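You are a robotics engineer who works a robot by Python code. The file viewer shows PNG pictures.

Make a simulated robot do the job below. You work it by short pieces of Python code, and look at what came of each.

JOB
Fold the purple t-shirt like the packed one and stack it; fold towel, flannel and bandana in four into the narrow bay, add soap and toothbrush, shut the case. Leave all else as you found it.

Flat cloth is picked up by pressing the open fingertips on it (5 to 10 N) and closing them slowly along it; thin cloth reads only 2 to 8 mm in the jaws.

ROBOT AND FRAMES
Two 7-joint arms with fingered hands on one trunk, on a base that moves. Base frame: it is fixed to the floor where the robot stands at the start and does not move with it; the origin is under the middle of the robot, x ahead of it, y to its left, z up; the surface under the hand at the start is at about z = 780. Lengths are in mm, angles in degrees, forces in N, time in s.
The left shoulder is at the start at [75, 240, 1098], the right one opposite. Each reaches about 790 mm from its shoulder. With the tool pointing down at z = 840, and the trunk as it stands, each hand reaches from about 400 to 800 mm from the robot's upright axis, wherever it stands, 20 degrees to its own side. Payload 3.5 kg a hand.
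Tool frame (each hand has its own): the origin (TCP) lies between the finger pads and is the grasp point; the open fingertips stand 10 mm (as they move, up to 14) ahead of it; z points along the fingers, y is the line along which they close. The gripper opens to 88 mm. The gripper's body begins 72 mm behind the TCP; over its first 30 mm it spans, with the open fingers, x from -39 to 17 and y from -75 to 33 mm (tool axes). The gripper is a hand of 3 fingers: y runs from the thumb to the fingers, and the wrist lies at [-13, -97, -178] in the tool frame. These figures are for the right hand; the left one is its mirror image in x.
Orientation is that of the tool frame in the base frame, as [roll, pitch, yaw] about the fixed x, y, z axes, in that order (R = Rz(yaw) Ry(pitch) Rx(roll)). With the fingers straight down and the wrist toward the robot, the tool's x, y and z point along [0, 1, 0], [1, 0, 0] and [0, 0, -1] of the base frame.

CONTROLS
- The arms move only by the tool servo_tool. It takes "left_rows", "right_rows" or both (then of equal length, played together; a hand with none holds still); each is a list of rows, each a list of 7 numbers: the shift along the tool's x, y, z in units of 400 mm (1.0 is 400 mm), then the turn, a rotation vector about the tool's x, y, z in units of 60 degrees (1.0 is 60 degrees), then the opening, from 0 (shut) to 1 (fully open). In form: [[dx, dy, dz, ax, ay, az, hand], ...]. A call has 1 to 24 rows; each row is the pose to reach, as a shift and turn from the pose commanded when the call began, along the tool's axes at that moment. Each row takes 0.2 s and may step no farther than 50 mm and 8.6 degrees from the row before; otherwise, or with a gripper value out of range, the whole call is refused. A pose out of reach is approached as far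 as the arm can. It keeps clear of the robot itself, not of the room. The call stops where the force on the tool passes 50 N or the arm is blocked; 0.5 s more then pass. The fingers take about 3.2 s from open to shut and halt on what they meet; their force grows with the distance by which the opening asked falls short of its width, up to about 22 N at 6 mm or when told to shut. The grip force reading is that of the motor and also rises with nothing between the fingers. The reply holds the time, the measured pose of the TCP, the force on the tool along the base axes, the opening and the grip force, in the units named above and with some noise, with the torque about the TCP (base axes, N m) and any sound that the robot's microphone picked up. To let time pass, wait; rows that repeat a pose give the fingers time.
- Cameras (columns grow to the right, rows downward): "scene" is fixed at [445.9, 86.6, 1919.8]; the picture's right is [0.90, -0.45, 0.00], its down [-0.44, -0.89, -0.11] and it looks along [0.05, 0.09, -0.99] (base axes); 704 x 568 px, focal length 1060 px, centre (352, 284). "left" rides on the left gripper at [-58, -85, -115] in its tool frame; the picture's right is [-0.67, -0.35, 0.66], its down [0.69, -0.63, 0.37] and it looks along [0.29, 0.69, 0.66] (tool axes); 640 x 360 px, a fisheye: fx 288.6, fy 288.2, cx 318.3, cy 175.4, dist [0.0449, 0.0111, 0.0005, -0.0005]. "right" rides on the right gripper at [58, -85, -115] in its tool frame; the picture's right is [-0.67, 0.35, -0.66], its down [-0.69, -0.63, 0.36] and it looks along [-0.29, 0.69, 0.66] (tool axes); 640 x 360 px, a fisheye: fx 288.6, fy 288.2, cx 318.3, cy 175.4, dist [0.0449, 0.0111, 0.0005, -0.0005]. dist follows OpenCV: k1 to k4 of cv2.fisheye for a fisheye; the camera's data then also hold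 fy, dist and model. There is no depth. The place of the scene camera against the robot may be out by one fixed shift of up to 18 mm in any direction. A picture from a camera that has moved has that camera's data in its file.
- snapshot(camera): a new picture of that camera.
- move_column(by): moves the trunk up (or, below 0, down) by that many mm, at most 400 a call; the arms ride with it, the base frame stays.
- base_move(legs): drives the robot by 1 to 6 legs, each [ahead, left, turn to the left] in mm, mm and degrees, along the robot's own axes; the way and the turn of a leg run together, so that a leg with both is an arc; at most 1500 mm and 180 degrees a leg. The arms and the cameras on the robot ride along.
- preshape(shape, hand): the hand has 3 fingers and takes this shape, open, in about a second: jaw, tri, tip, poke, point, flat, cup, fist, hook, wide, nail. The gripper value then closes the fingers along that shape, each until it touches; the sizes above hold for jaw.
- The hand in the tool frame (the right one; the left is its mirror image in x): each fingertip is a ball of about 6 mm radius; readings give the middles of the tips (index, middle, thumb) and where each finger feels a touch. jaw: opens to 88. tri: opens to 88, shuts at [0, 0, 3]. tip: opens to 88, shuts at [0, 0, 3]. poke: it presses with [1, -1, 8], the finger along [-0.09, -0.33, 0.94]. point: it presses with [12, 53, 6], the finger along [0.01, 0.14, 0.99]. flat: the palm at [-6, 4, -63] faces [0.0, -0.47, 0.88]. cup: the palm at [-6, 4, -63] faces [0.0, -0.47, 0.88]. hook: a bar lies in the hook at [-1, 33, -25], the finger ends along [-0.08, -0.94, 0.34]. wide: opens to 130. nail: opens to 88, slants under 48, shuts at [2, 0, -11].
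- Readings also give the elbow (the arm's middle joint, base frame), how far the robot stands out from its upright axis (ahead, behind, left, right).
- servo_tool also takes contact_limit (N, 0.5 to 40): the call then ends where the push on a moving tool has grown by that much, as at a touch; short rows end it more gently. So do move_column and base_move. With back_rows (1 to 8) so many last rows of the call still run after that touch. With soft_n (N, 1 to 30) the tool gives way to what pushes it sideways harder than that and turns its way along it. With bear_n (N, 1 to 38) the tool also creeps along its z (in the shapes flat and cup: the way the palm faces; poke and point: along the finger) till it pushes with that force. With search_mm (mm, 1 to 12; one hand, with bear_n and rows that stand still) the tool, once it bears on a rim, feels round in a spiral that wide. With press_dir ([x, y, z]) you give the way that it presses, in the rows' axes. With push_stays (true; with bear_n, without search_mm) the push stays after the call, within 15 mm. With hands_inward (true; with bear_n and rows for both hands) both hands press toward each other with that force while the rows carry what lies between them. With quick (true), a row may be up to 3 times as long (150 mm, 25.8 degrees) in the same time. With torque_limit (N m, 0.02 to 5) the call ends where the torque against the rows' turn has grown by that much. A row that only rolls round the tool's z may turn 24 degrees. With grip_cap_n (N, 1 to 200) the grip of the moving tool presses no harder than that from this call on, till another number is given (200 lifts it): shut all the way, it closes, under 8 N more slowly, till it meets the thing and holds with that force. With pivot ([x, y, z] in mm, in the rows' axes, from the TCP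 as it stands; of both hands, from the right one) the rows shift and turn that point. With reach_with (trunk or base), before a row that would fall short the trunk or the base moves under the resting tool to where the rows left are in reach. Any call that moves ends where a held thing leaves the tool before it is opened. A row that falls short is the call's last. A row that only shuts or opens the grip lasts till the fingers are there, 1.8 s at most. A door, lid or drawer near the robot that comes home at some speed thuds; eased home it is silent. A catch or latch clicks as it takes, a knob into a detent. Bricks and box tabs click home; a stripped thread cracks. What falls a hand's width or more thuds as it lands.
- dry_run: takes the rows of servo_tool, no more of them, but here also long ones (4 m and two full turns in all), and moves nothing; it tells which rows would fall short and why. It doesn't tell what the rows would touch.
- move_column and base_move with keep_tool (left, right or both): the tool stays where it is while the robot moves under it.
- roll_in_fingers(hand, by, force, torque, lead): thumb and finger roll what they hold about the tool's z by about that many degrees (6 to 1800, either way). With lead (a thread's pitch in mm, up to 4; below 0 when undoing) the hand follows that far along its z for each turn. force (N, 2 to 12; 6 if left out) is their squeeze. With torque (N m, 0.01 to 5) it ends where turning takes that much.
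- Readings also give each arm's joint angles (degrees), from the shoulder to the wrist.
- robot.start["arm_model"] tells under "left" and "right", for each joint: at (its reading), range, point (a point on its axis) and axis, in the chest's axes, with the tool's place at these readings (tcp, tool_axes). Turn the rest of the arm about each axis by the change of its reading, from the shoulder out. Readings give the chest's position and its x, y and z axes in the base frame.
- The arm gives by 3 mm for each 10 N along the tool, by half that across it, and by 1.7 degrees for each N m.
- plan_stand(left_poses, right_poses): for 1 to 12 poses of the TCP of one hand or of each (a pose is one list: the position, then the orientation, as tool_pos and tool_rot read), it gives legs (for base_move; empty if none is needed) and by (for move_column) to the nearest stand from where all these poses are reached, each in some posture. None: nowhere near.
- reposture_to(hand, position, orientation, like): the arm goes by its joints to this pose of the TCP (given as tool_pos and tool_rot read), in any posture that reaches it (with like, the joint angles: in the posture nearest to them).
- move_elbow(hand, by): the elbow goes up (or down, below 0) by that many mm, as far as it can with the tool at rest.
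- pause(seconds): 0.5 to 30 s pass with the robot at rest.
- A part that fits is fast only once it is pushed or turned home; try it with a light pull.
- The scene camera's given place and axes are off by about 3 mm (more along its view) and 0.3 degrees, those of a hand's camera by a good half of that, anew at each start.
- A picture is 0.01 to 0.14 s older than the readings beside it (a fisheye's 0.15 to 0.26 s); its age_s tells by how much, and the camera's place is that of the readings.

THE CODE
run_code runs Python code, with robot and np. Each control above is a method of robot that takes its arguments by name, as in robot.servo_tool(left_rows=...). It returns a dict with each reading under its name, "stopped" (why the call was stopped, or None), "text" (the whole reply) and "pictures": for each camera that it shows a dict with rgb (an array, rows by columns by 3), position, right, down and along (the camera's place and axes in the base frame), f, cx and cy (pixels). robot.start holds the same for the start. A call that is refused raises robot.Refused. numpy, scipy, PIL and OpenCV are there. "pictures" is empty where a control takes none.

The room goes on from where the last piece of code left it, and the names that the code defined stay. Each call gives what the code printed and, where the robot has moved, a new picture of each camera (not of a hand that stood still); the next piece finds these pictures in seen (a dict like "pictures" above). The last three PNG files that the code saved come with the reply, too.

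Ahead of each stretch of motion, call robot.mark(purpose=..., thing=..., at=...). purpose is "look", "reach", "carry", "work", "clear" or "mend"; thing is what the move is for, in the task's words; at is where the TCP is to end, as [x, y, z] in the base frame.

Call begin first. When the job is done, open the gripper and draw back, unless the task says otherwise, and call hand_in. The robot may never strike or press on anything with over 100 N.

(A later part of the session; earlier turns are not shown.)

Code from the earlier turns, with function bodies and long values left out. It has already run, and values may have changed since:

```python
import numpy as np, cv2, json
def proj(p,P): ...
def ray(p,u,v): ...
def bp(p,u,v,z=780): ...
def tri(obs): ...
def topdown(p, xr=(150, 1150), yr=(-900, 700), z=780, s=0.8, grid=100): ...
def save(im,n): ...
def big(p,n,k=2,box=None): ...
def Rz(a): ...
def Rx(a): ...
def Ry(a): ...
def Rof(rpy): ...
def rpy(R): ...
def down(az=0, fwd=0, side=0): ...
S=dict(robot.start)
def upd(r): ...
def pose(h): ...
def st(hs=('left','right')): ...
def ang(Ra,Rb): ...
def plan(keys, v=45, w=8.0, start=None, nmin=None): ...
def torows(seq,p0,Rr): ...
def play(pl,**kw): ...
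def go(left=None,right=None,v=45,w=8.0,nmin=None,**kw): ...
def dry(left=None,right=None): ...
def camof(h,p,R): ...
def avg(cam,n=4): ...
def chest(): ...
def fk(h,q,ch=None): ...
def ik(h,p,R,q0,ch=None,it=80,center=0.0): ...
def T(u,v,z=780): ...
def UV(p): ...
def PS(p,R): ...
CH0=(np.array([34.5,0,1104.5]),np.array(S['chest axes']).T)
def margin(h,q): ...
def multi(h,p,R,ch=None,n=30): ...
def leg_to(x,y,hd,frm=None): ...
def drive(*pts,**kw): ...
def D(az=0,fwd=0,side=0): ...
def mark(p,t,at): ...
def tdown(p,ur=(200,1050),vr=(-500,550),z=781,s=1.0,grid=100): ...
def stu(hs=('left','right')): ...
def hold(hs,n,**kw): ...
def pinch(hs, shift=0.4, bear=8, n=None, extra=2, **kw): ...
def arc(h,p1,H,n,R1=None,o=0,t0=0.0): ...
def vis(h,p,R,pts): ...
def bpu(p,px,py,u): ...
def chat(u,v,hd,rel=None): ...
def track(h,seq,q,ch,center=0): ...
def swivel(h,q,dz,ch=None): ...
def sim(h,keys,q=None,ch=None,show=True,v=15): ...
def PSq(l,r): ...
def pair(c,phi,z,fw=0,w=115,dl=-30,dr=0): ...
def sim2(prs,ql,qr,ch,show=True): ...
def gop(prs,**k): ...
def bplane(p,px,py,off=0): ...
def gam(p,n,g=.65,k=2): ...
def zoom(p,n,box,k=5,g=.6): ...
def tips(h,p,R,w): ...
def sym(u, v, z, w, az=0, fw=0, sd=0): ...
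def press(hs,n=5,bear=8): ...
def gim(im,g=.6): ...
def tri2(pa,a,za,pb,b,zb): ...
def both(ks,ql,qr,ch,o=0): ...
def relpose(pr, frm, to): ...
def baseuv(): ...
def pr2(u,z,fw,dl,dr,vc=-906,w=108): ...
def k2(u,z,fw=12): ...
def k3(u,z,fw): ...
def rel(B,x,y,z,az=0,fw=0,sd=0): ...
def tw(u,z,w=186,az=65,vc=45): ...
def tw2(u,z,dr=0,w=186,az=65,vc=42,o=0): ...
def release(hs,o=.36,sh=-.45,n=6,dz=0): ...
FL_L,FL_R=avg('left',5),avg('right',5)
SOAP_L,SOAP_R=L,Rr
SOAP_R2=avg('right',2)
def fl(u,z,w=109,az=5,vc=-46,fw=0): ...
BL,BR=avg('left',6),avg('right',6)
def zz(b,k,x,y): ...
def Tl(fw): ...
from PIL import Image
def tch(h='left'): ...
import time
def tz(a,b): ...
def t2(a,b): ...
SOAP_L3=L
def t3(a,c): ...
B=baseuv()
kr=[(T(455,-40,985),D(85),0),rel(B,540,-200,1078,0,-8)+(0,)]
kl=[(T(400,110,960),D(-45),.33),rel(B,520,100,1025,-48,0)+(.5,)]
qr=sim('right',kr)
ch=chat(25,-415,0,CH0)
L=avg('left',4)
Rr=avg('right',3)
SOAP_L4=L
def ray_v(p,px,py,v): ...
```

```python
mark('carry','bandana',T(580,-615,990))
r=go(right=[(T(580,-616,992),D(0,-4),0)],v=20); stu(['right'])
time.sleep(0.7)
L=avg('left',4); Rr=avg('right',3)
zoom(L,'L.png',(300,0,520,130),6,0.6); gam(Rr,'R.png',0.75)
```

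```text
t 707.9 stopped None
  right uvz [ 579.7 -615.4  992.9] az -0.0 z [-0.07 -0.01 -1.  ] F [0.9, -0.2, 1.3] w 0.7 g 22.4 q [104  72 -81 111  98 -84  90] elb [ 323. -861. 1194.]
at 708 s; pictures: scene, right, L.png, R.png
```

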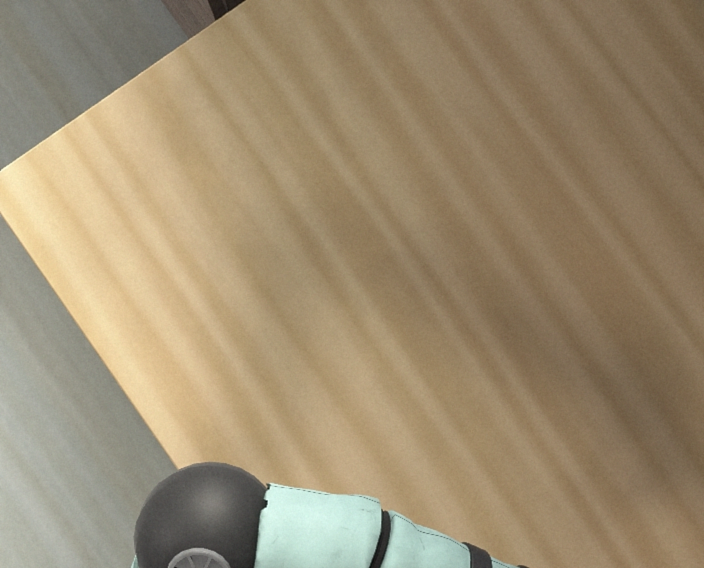

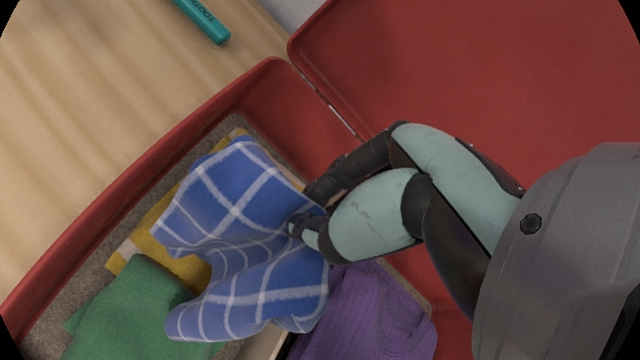

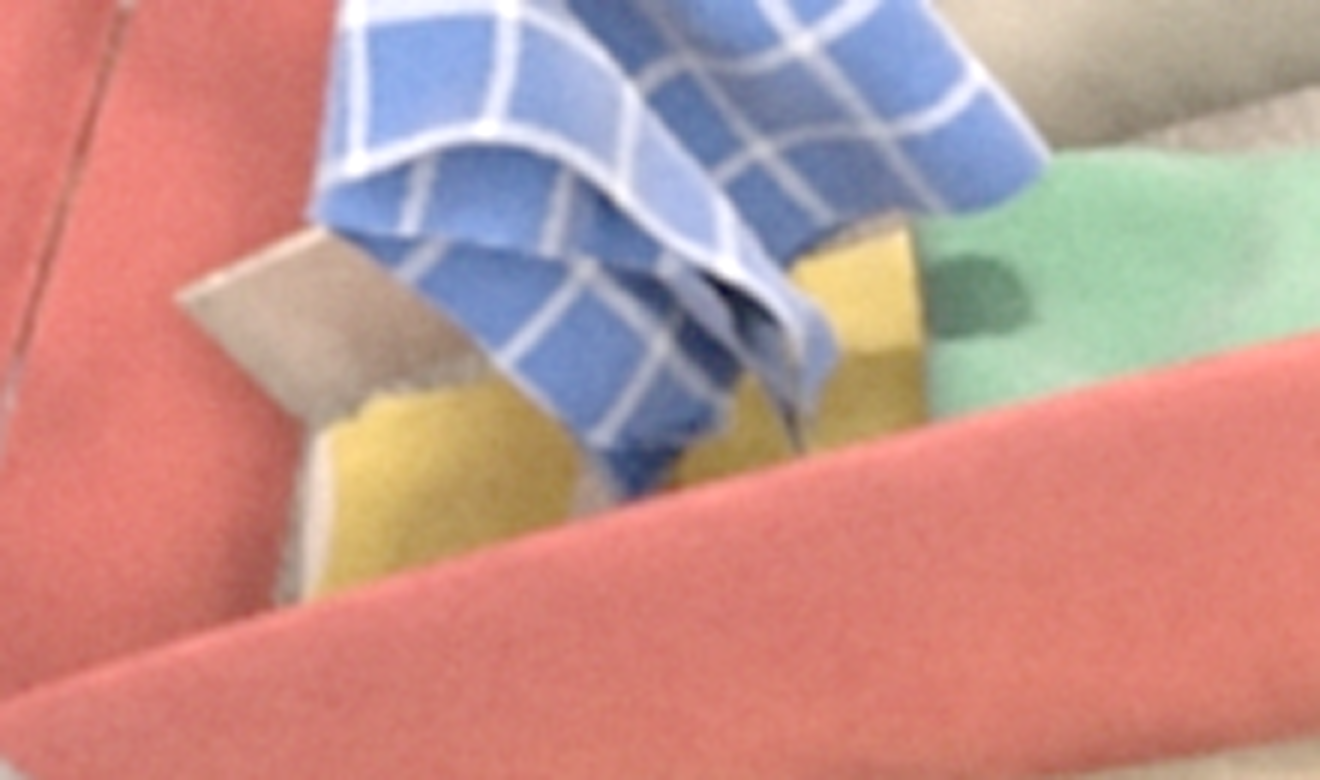

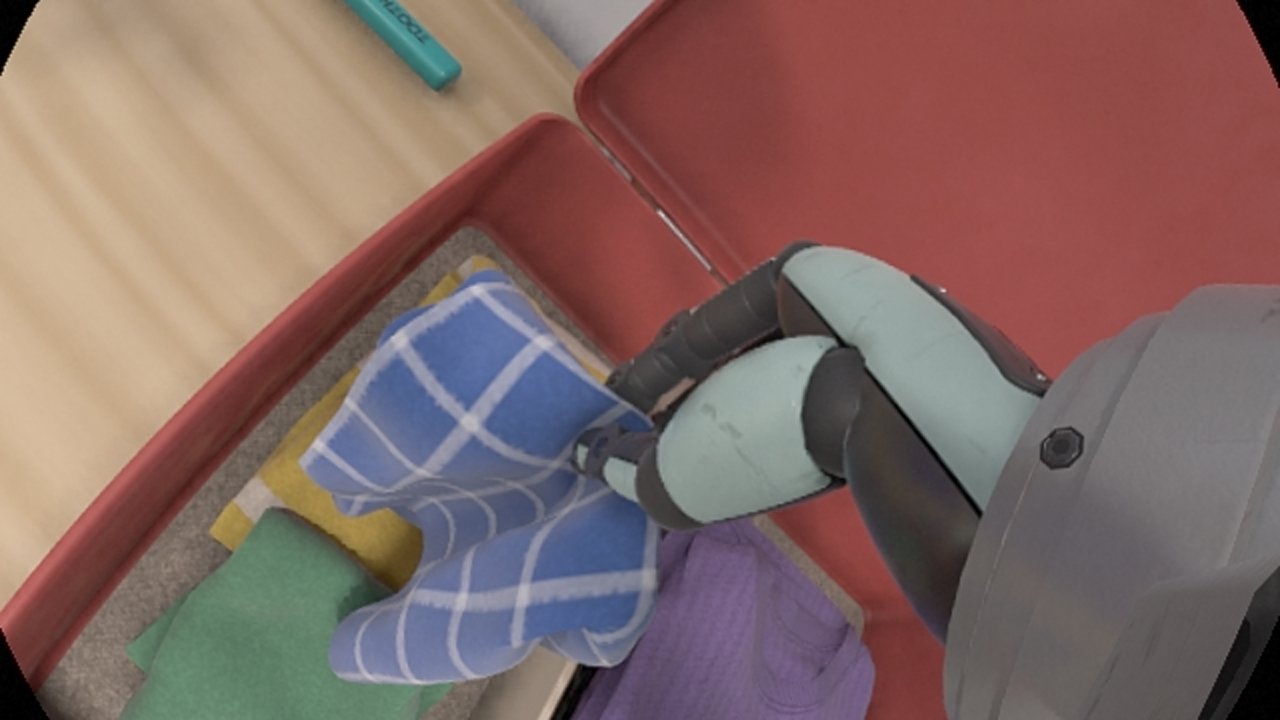

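```python
def tq(a,b): 
    x=tri([(L,300+a[0]/6,a[1]/6),(Rr,b[0]/2,b[1]/2)]); return UV(x[0]).round(),x[1]
print('right flare',tq((1045,160),(335,650)))
print('left edge pts',tq((355,165),(490,290)),tq((487,128),(400,340)),tq((622,192),(355,400)),tq((730,272),(325,440)),tq((835,350),(340,505)))
print('cross',tq((507,12),(466,422)))
```

```text
right flare (array([ 499., -612.,  874.]), array([3.6, 3.6]))
left edge pts (array([ 606., -564.,  971.]), array([1.2, 1.2])) (array([ 574., -555.,  971.]), array([0.1, 0.1])) (array([ 562., -557.,  946.]), array([0.8, 0.8])) (array([ 554., -558.,  917.]), array([1.2, 1.2])) (array([ 550., -580.,  868.]), array([0.6, 0.6]))
cross (array([ 568., -582.,  976.]), array([0.4, 0.4]))
at 708 s; pictures: none, as the robot has not moved
```

```python
for a_,b_ in [((885,130),(400,617)),((800,45),(460,603)),((885,130),(460,603)),((800,45),(525,592)),((975,75),(405,678)),((975,75),(465,675)),((940,210),(355,615)),((940,210),(400,617))]:
    print(a_,b_,tq(a_,b_))
zoom(Rr,'R.png',(140,120,350,350),5,0.6)
```

```text
(885, 130) (400, 617) (array([ 527., -622.,  888.]), array([0.2, 0.2]))
(800, 45) (460, 603) (array([ 539., -631.,  911.]), array([2.3, 2.3]))
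(885, 130) (460, 603) (array([ 541., -647.,  869.]), array([8.2, 8.2]))
(800, 45) (525, 592) (array([ 554., -659.,  893.]), array([10.1, 10.1]))
(975, 75) (405, 678) (array([ 507., -639.,  881.]), array([1.4, 1.4]))
(975, 75) (465, 675) (array([ 518., -672.,  856.]), array([6.8, 6.8]))
(940, 210) (355, 615) (array([ 520., -610.,  871.]), array([1.3, 1.3]))
(940, 210) (400, 617) (array([ 528., -632.,  852.]), array([2.3, 2.3]))
at 708 s; pictures: R.png
```

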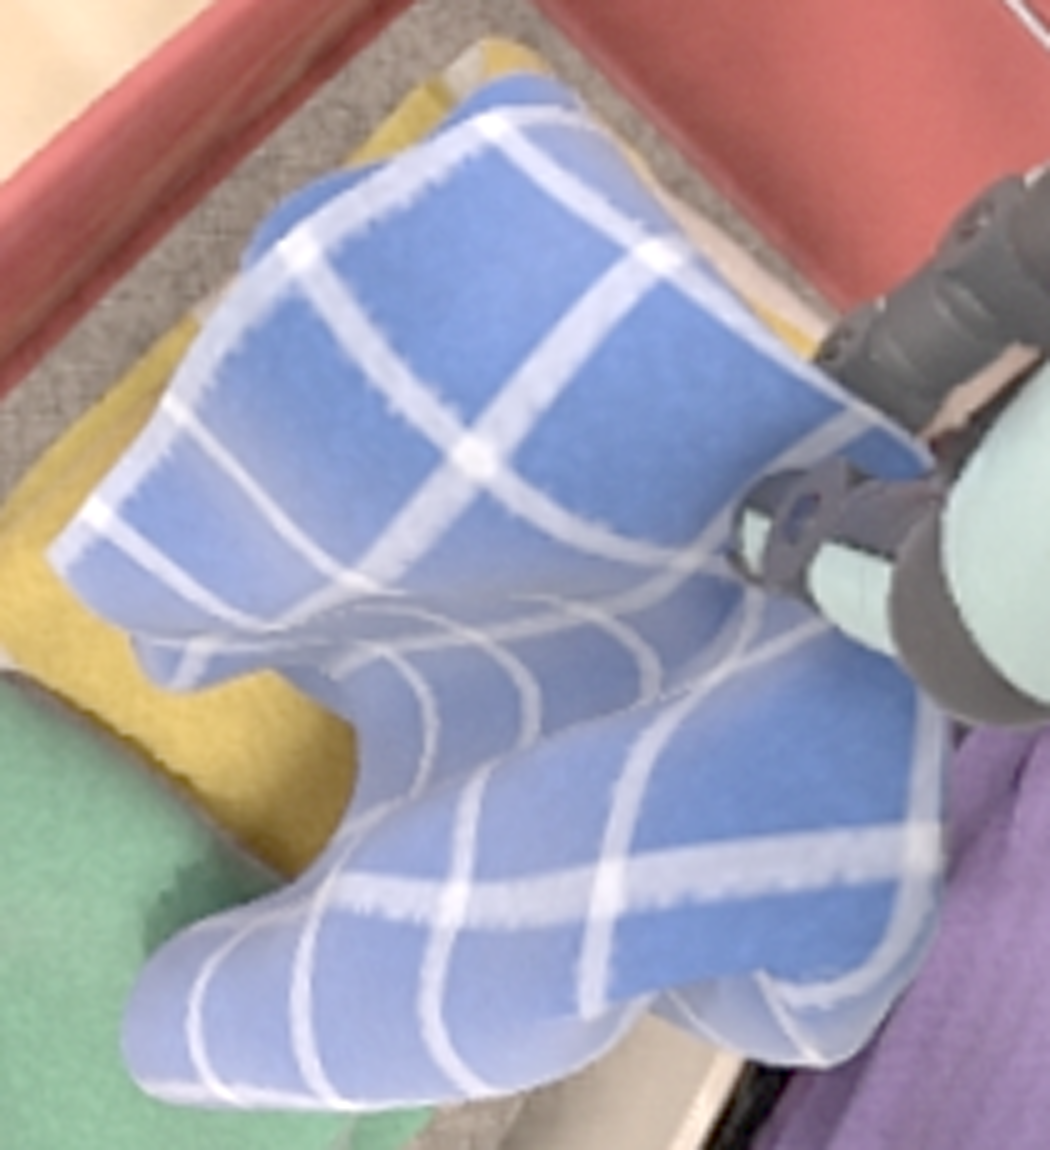

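```python
mark('carry','bandana',T(716,-617,840))
r=go(right=[(T(485,-617,1000),D(0,-10),0),(T(495,-617,972),D(0,-10),0),(T(600,-617,920),D(0,-10),0),(T(672,-617,876),D(0,-8),0),(T(714,-617,842),D(0,-4),0)],v=20); stu(['right'])
L=avg('left',4); Rr=avg('right',3)
zoom(L,'L.png',(300,0,520,130),6,0.6); gam(Rr,'R.png',0.75)
```

```text
t 712.8 stopped None
  right uvz [ 715.2 -617.2  841.9] az 0.3 z [-0.07 -0.01 -1.  ] F [1.2, -0.7, 1.6] w 0.3 g 22.1 q [ 88  48 -81  69  84 -62  66] elb [ 390. -783. 1091.]
at 713 s; pictures: scene, right, L.png, R.png
```

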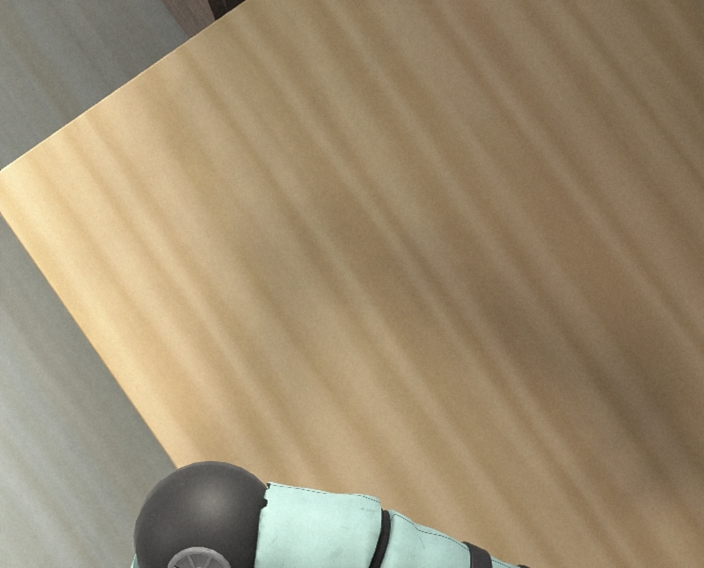

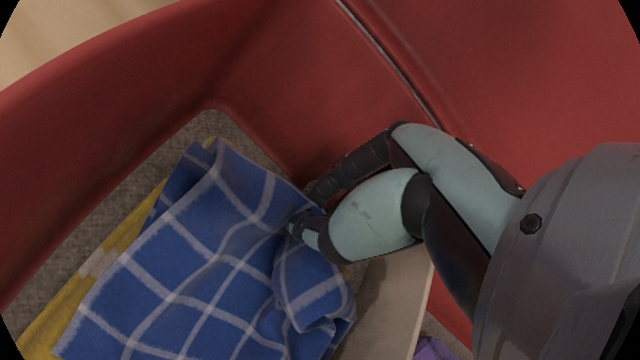

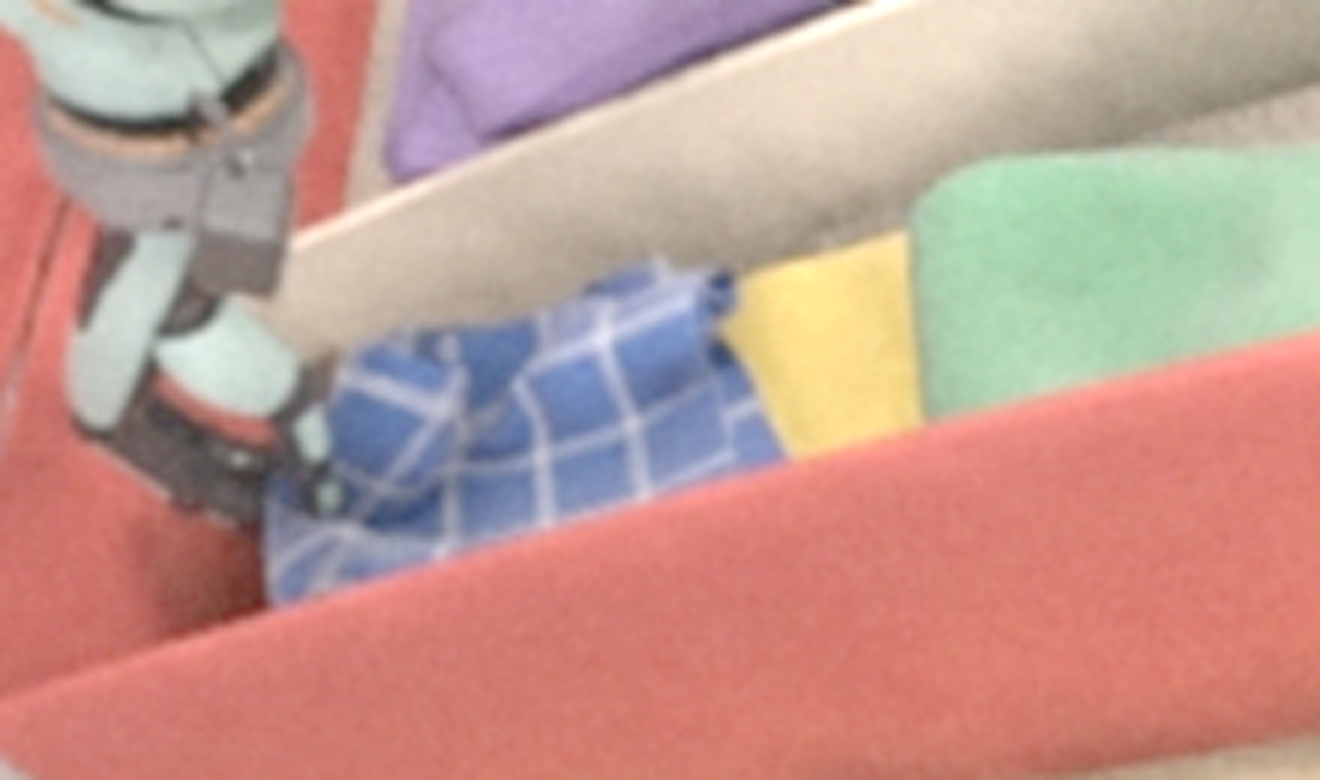

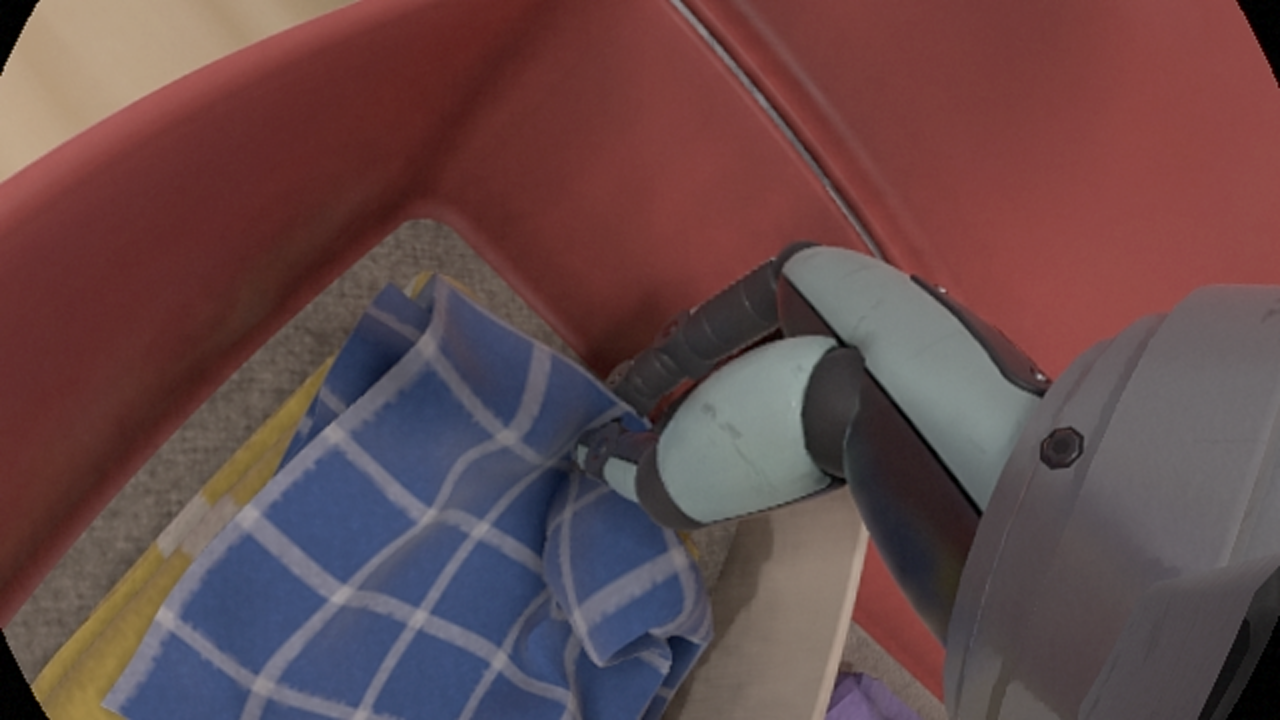

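```python
mark('clear','bandana',T(660,-640,960))
r=release(['right'],o=.28,sh=0.1,n=5)
p,Rr_=pose('right')
r=go(right=[(p+[0,0,45],Rr_,.28),(T(665,-650,965),D(5,-8),.35)],v=28); stu(['right'])
L=avg('left',4); Rr=avg('right',3)
zoom(L,'L.png',(300,0,520,130),6,0.6); gam(Rr,'R.png',0.65)
Image.fromarray(np.hstack([gim(tdown(x,(380,790),(-740,-500),822,2.4,50),0.65) if False else tdown(x,(380,790),(-740,-500),822,2.4,50) for x in (L,Rr)])).save('td.png')
```

```text
t 716.6 stopped None
  right uvz [ 664.6 -649.8  965. ] az 4.5 z [-0.13 -0.04 -0.99] F [2.4, -2.2, 0.6] w 30.3 g 0.1 q [ 98  64 -78  84 102 -77  63] elb [ 356. -834. 1162.]
at 717 s; pictures: scene, right, L.png, R.png, td.png
```

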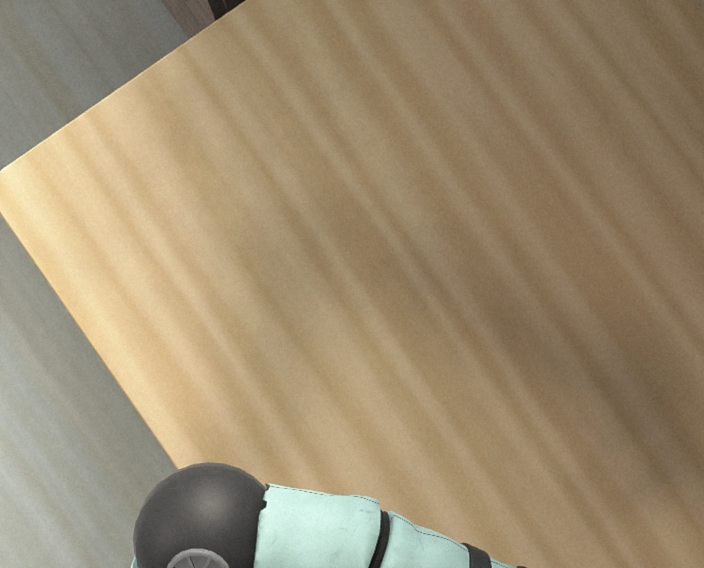

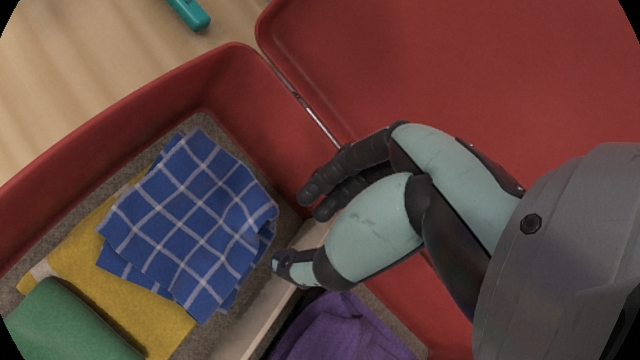

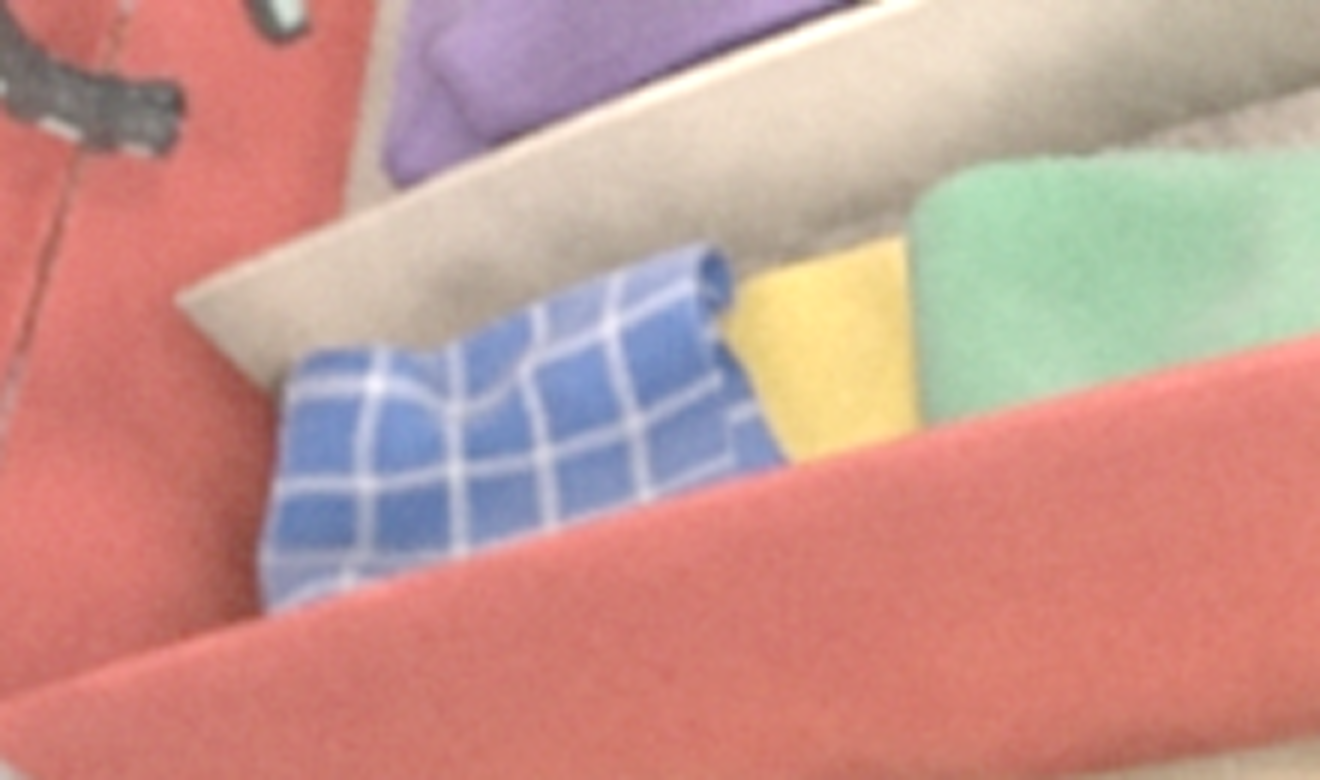

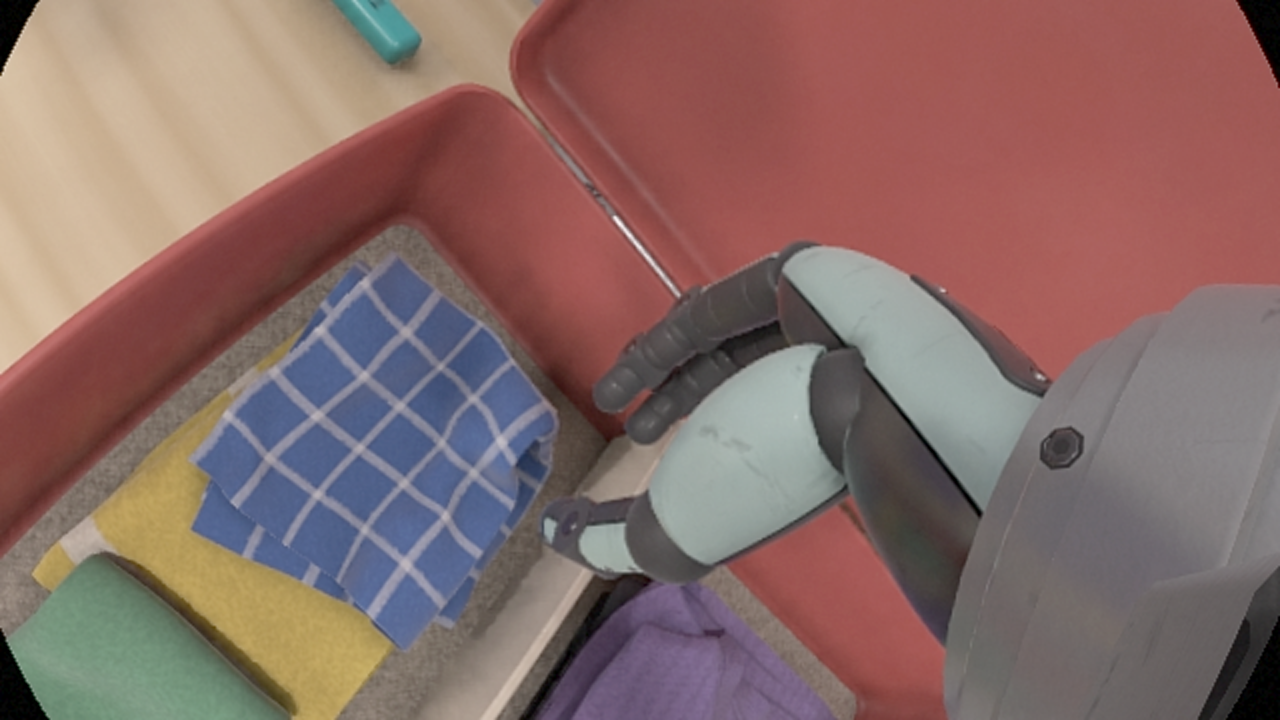

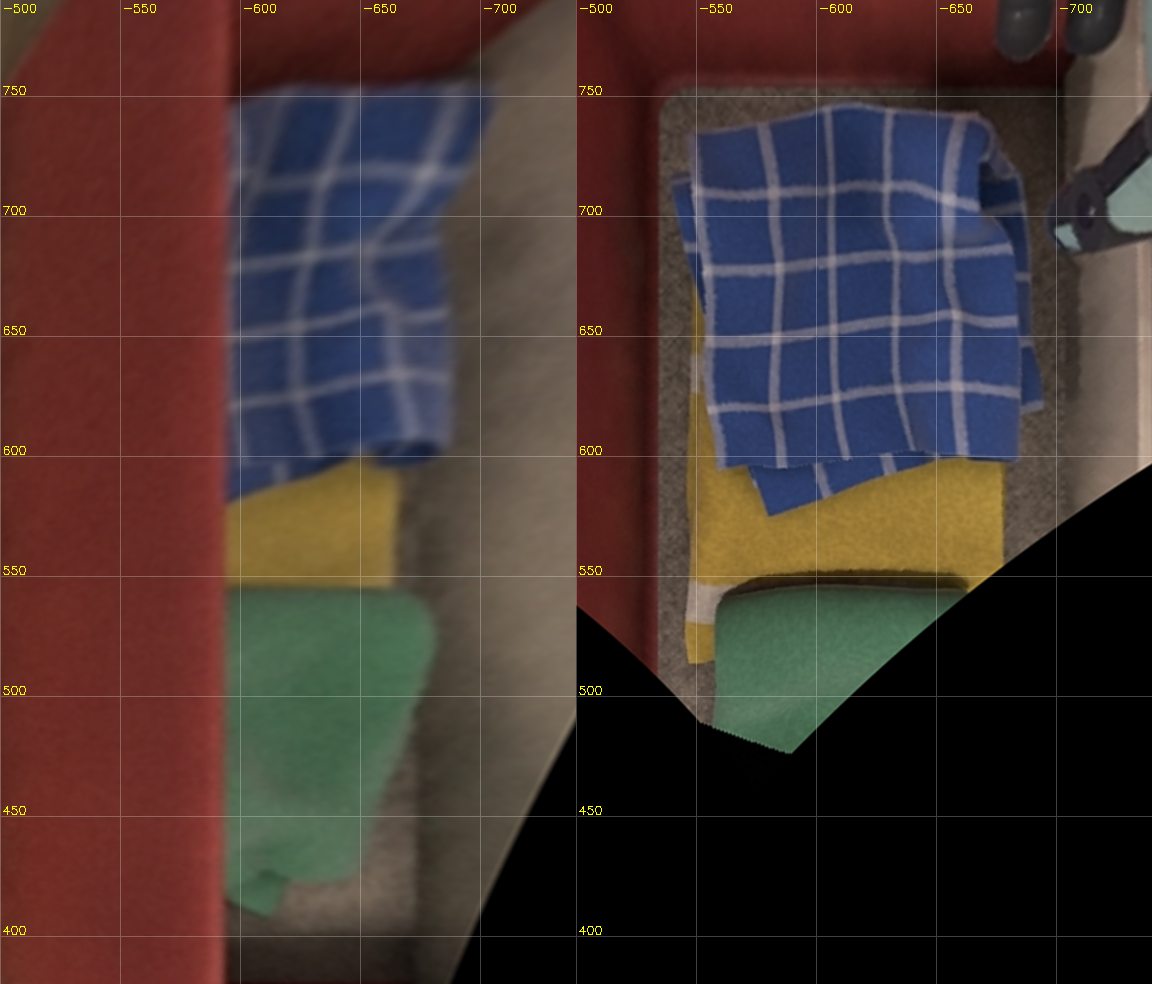

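```python
SOAP_R5=Rr
A=lambda x,y:(240+x/8,y/8); Bq=lambda x,y:(250+x/9,100+y/9)
print('cam3',UV(np.array(SOAP_L3['position'])).round(),'cam4',UV(np.array(SOAP_L4['position'])).round())
for n,p in [('near-left bottom',(318,352)),('near-right bottom',(445,225)),('case corner',(545,303))]: print(n,UV(bp(SOAP_L3,*A(*p),780)).round())
for n,p in [('near-left bottom',(410,447)),('near bottom at wall',(535,315)),('case corner',(810,470))]: print(n,UV(bp(SOAP_L4,*Bq(*p),780)).round())
for z in (800,805,810,815):
    print(z,[UV(bp(SOAP_L3,*A(*p),z)).round()[:2] for p in [(243,292),(285,315),(375,160),(415,185)]],[UV(bp(SOAP_L4,*Bq(*p),z)).round()[:2] for p in [(252,350),(365,190)]])
for k in ['SOAP_L','SOAP_R','SOAP_R2','FL_L','FL_R']: print(k,UV(np.array(globals()[k]['position'])).round())
zoom(SOAP_L,'a.png',(440,0,530,70),10,0.6); zoom(SOAP_R2,'b.png',(370,275,460,350),10,0.6)
```

```text
cam3 [ 248.   99. 1216.] cam4 [ 451. -297. 1140.]
near-left bottom [ 909. -544.  780.]
near-right bottom [ 857. -600.  780.]
case corner [ 777. -520.  780.]
near-left bottom [ 902. -546.  780.]
near bottom at wall [ 868. -575.  780.]
case corner [ 774. -518.  780.]
800 [array([ 952., -581.]), array([ 913., -550.]), array([ 896., -640.]), array([ 860., -607.])] [array([ 949., -572.]), array([ 919., -612.])]
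805 [array([ 944., -573.]), array([ 905., -543.]), array([ 888., -632.]), array([ 852., -598.])] [array([ 942., -568.]), array([ 912., -608.])]
810 [array([ 935., -565.]), array([ 897., -535.]), array([ 880., -623.]), array([ 845., -590.])] [array([ 934., -564.]), array([ 906., -603.])]
815 [array([ 927., -557.]), array([ 889., -527.]), array([ 872., -614.]), array([ 838., -581.])] [array([ 927., -560.]), array([ 899., -598.])]
SOAP_L [ 511. -252. 1200.]
SOAP_R [ 511. -359. 1198.]
SOAP_R2 [ 510.  -32. 1198.]
FL_L [ 384. -248. 1194.]
FL_R [ 348. -584. 1281.]
at 717 s; pictures: a.png, b.png
```

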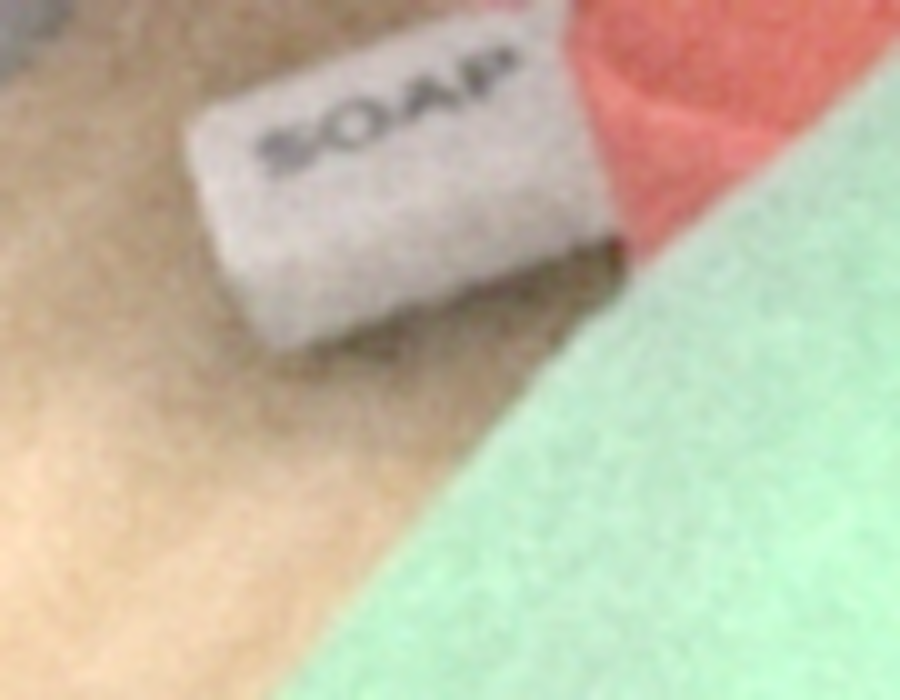

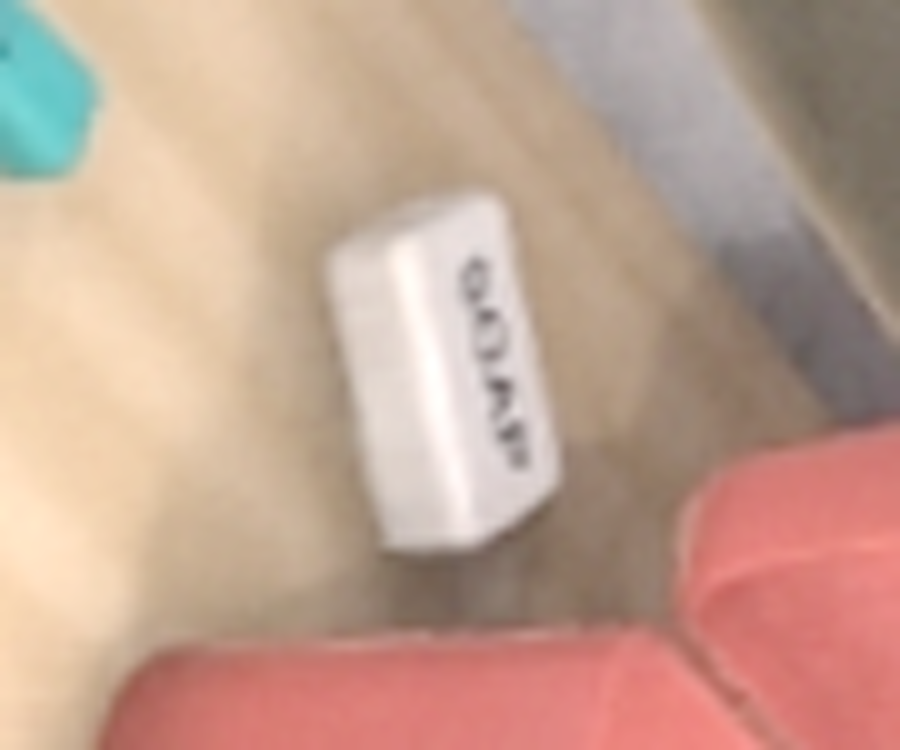

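```python
from scipy.optimize import least_squares
C=lambda x,y:(370+x/10,275+y/10); E=lambda x,y:(440+x/10,y/10)
# corner index: (sl, sw, top) sl=+1 left end, sw=+1 far side
obs=[(SOAP_R2,C(325,255),(1,-1,0)),(SOAP_R2,C(388,552),(-1,-1,0)),(SOAP_R2,C(400,238),(1,-1,1)),(SOAP_R2,C(472,550),(-1,-1,1)),(SOAP_R2,C(567,485),(-1,1,1)),(SOAP_R2,C(500,185),(1,1,1)),
(SOAP_L,E(283,356),(1,-1,0)),(SOAP_L,E(182,118),(1,1,1)),(SOAP_L3,A(318,355),(1,-1,0)),(SOAP_L3,A(240,292),(1,1,1)),(SOAP_L3,A(375,158),(-1,1,1)),(SOAP_L3,A(447,225),(-1,-1,0)),(SOAP_L4,Bq(410,450),(1,-1,0)),(SOAP_L4,Bq(250,350),(1,1,1))]
def corner(x,c):
    a=np.radians(x[2]); l=np.array([np.cos(a),np.sin(a)]); w=np.array([np.sin(a),-np.cos(a)])
    q=x[:2]+c[0]*x[3]/2*l+c[1]*x[4]/2*w; return T(q[0],q[1],780+c[2]*x[5])
f=lambda x:np.concatenate([proj(p,corner(x,c))-np.array(px) for p,px,c in obs])
s=least_squares(f,[900,-590,50,80,50,28]); print(s.x.round(1),np.abs(s.fun).max().round(2)); SOAPX=s.x
for c in [(1,-1,0),(1,1,0),(-1,1,0),(-1,-1,0)]: print(UV(corner(s.x,c)).round())
gam(SOAP_L,'a.png',0.7); gam(SOAP_R2,'b.png',0.7); gam(FL_L,'c.png',0.7)
```

```text
[ 897.3 -586.6   50.7   81.1   50.1   24.7] 2.42
[ 904. -539.  780.]
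[ 942. -571.  780.]
[ 891. -634.  780.]
[ 852. -602.  780.]
at 717 s; pictures: a.png, b.png, c.png
```

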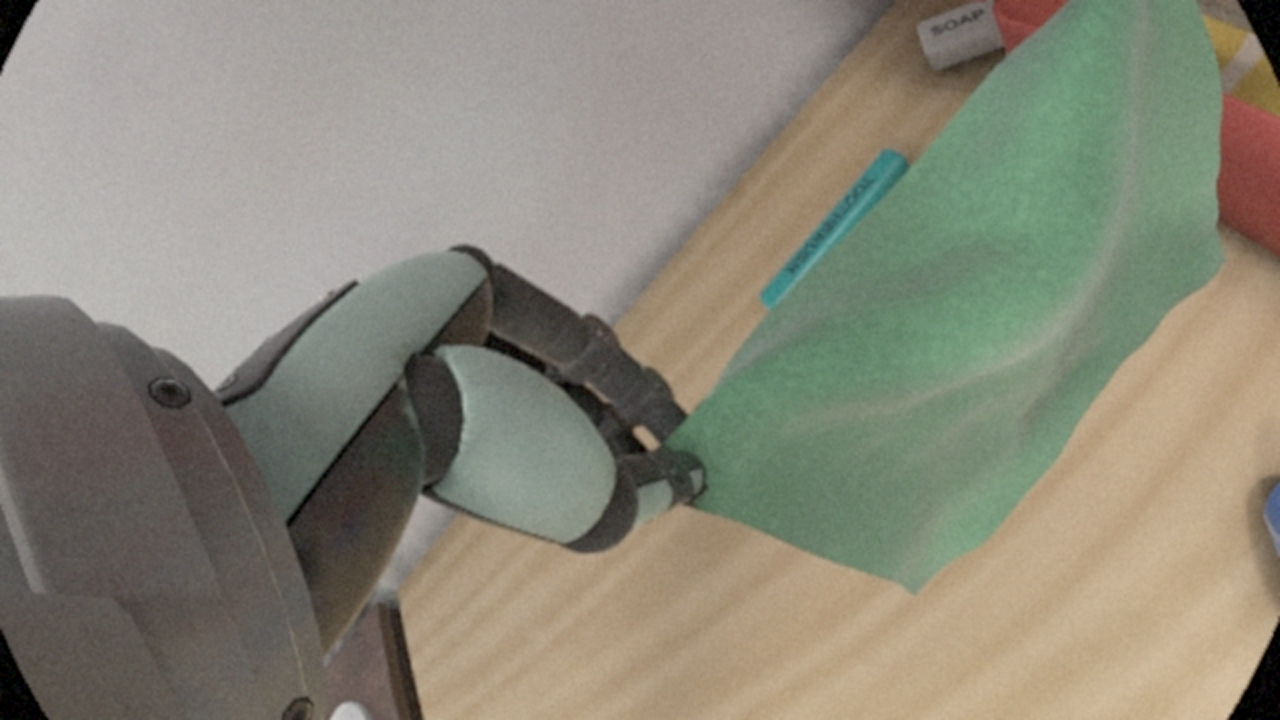

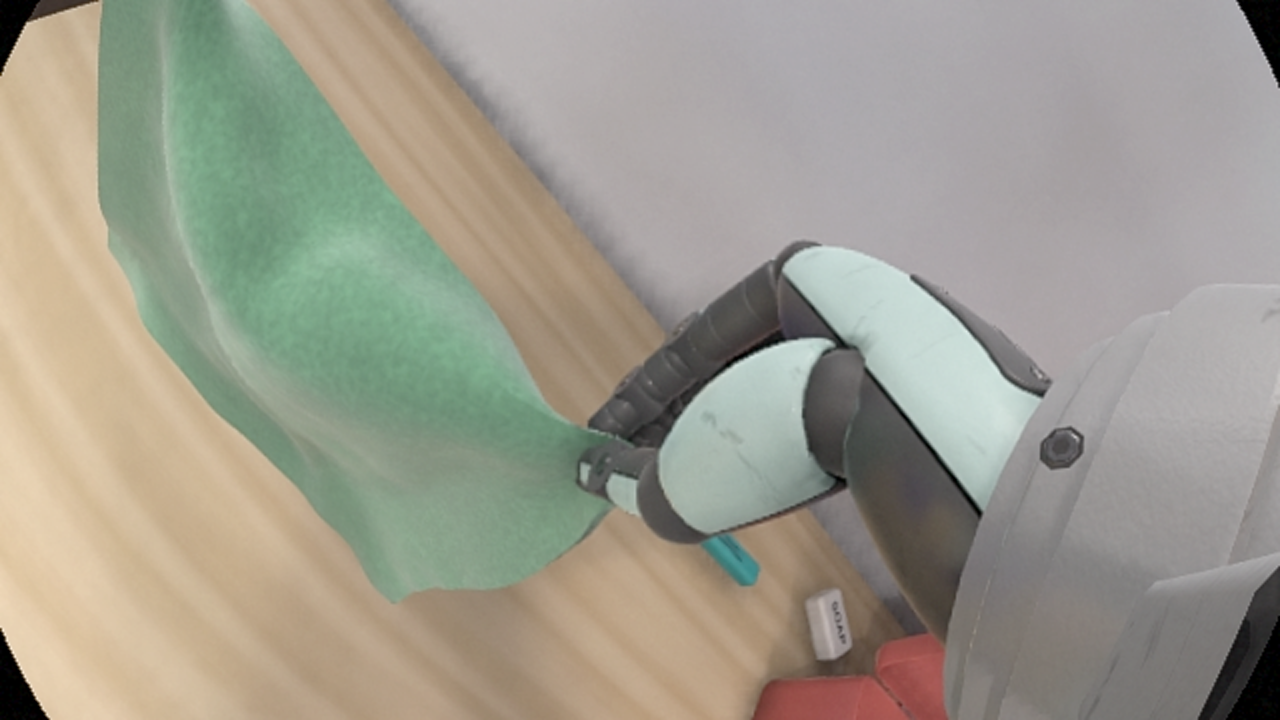

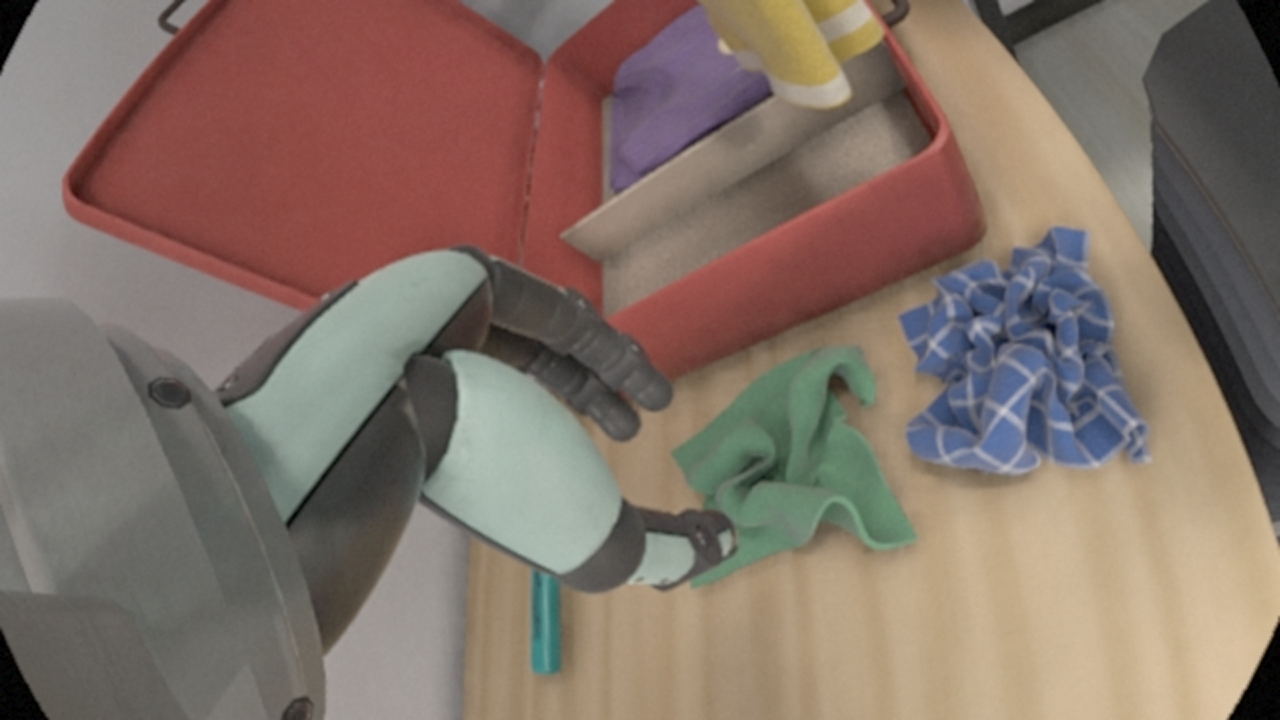

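```python
for k in ['BL','BR','SOAP_R','SOAP_R4','SOAP_R5']: print(k,UV(np.array(globals()[k]['position'])).round())
gam(BL,'a.png',0.7); gam(FL_R,'b.png',0.7); gam(SOAP_R,'c.png',0.7)
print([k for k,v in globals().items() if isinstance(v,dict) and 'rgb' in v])
```

```text
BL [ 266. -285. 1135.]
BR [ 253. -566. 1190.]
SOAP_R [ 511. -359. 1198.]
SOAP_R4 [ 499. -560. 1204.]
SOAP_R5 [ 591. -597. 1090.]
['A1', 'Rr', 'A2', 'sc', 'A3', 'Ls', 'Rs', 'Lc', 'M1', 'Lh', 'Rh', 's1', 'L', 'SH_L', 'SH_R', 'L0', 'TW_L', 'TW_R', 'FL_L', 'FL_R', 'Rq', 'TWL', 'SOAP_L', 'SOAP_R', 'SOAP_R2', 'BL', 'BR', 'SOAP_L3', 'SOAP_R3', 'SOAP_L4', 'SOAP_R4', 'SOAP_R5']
at 717 s; pictures: a.png, b.png, c.png
```

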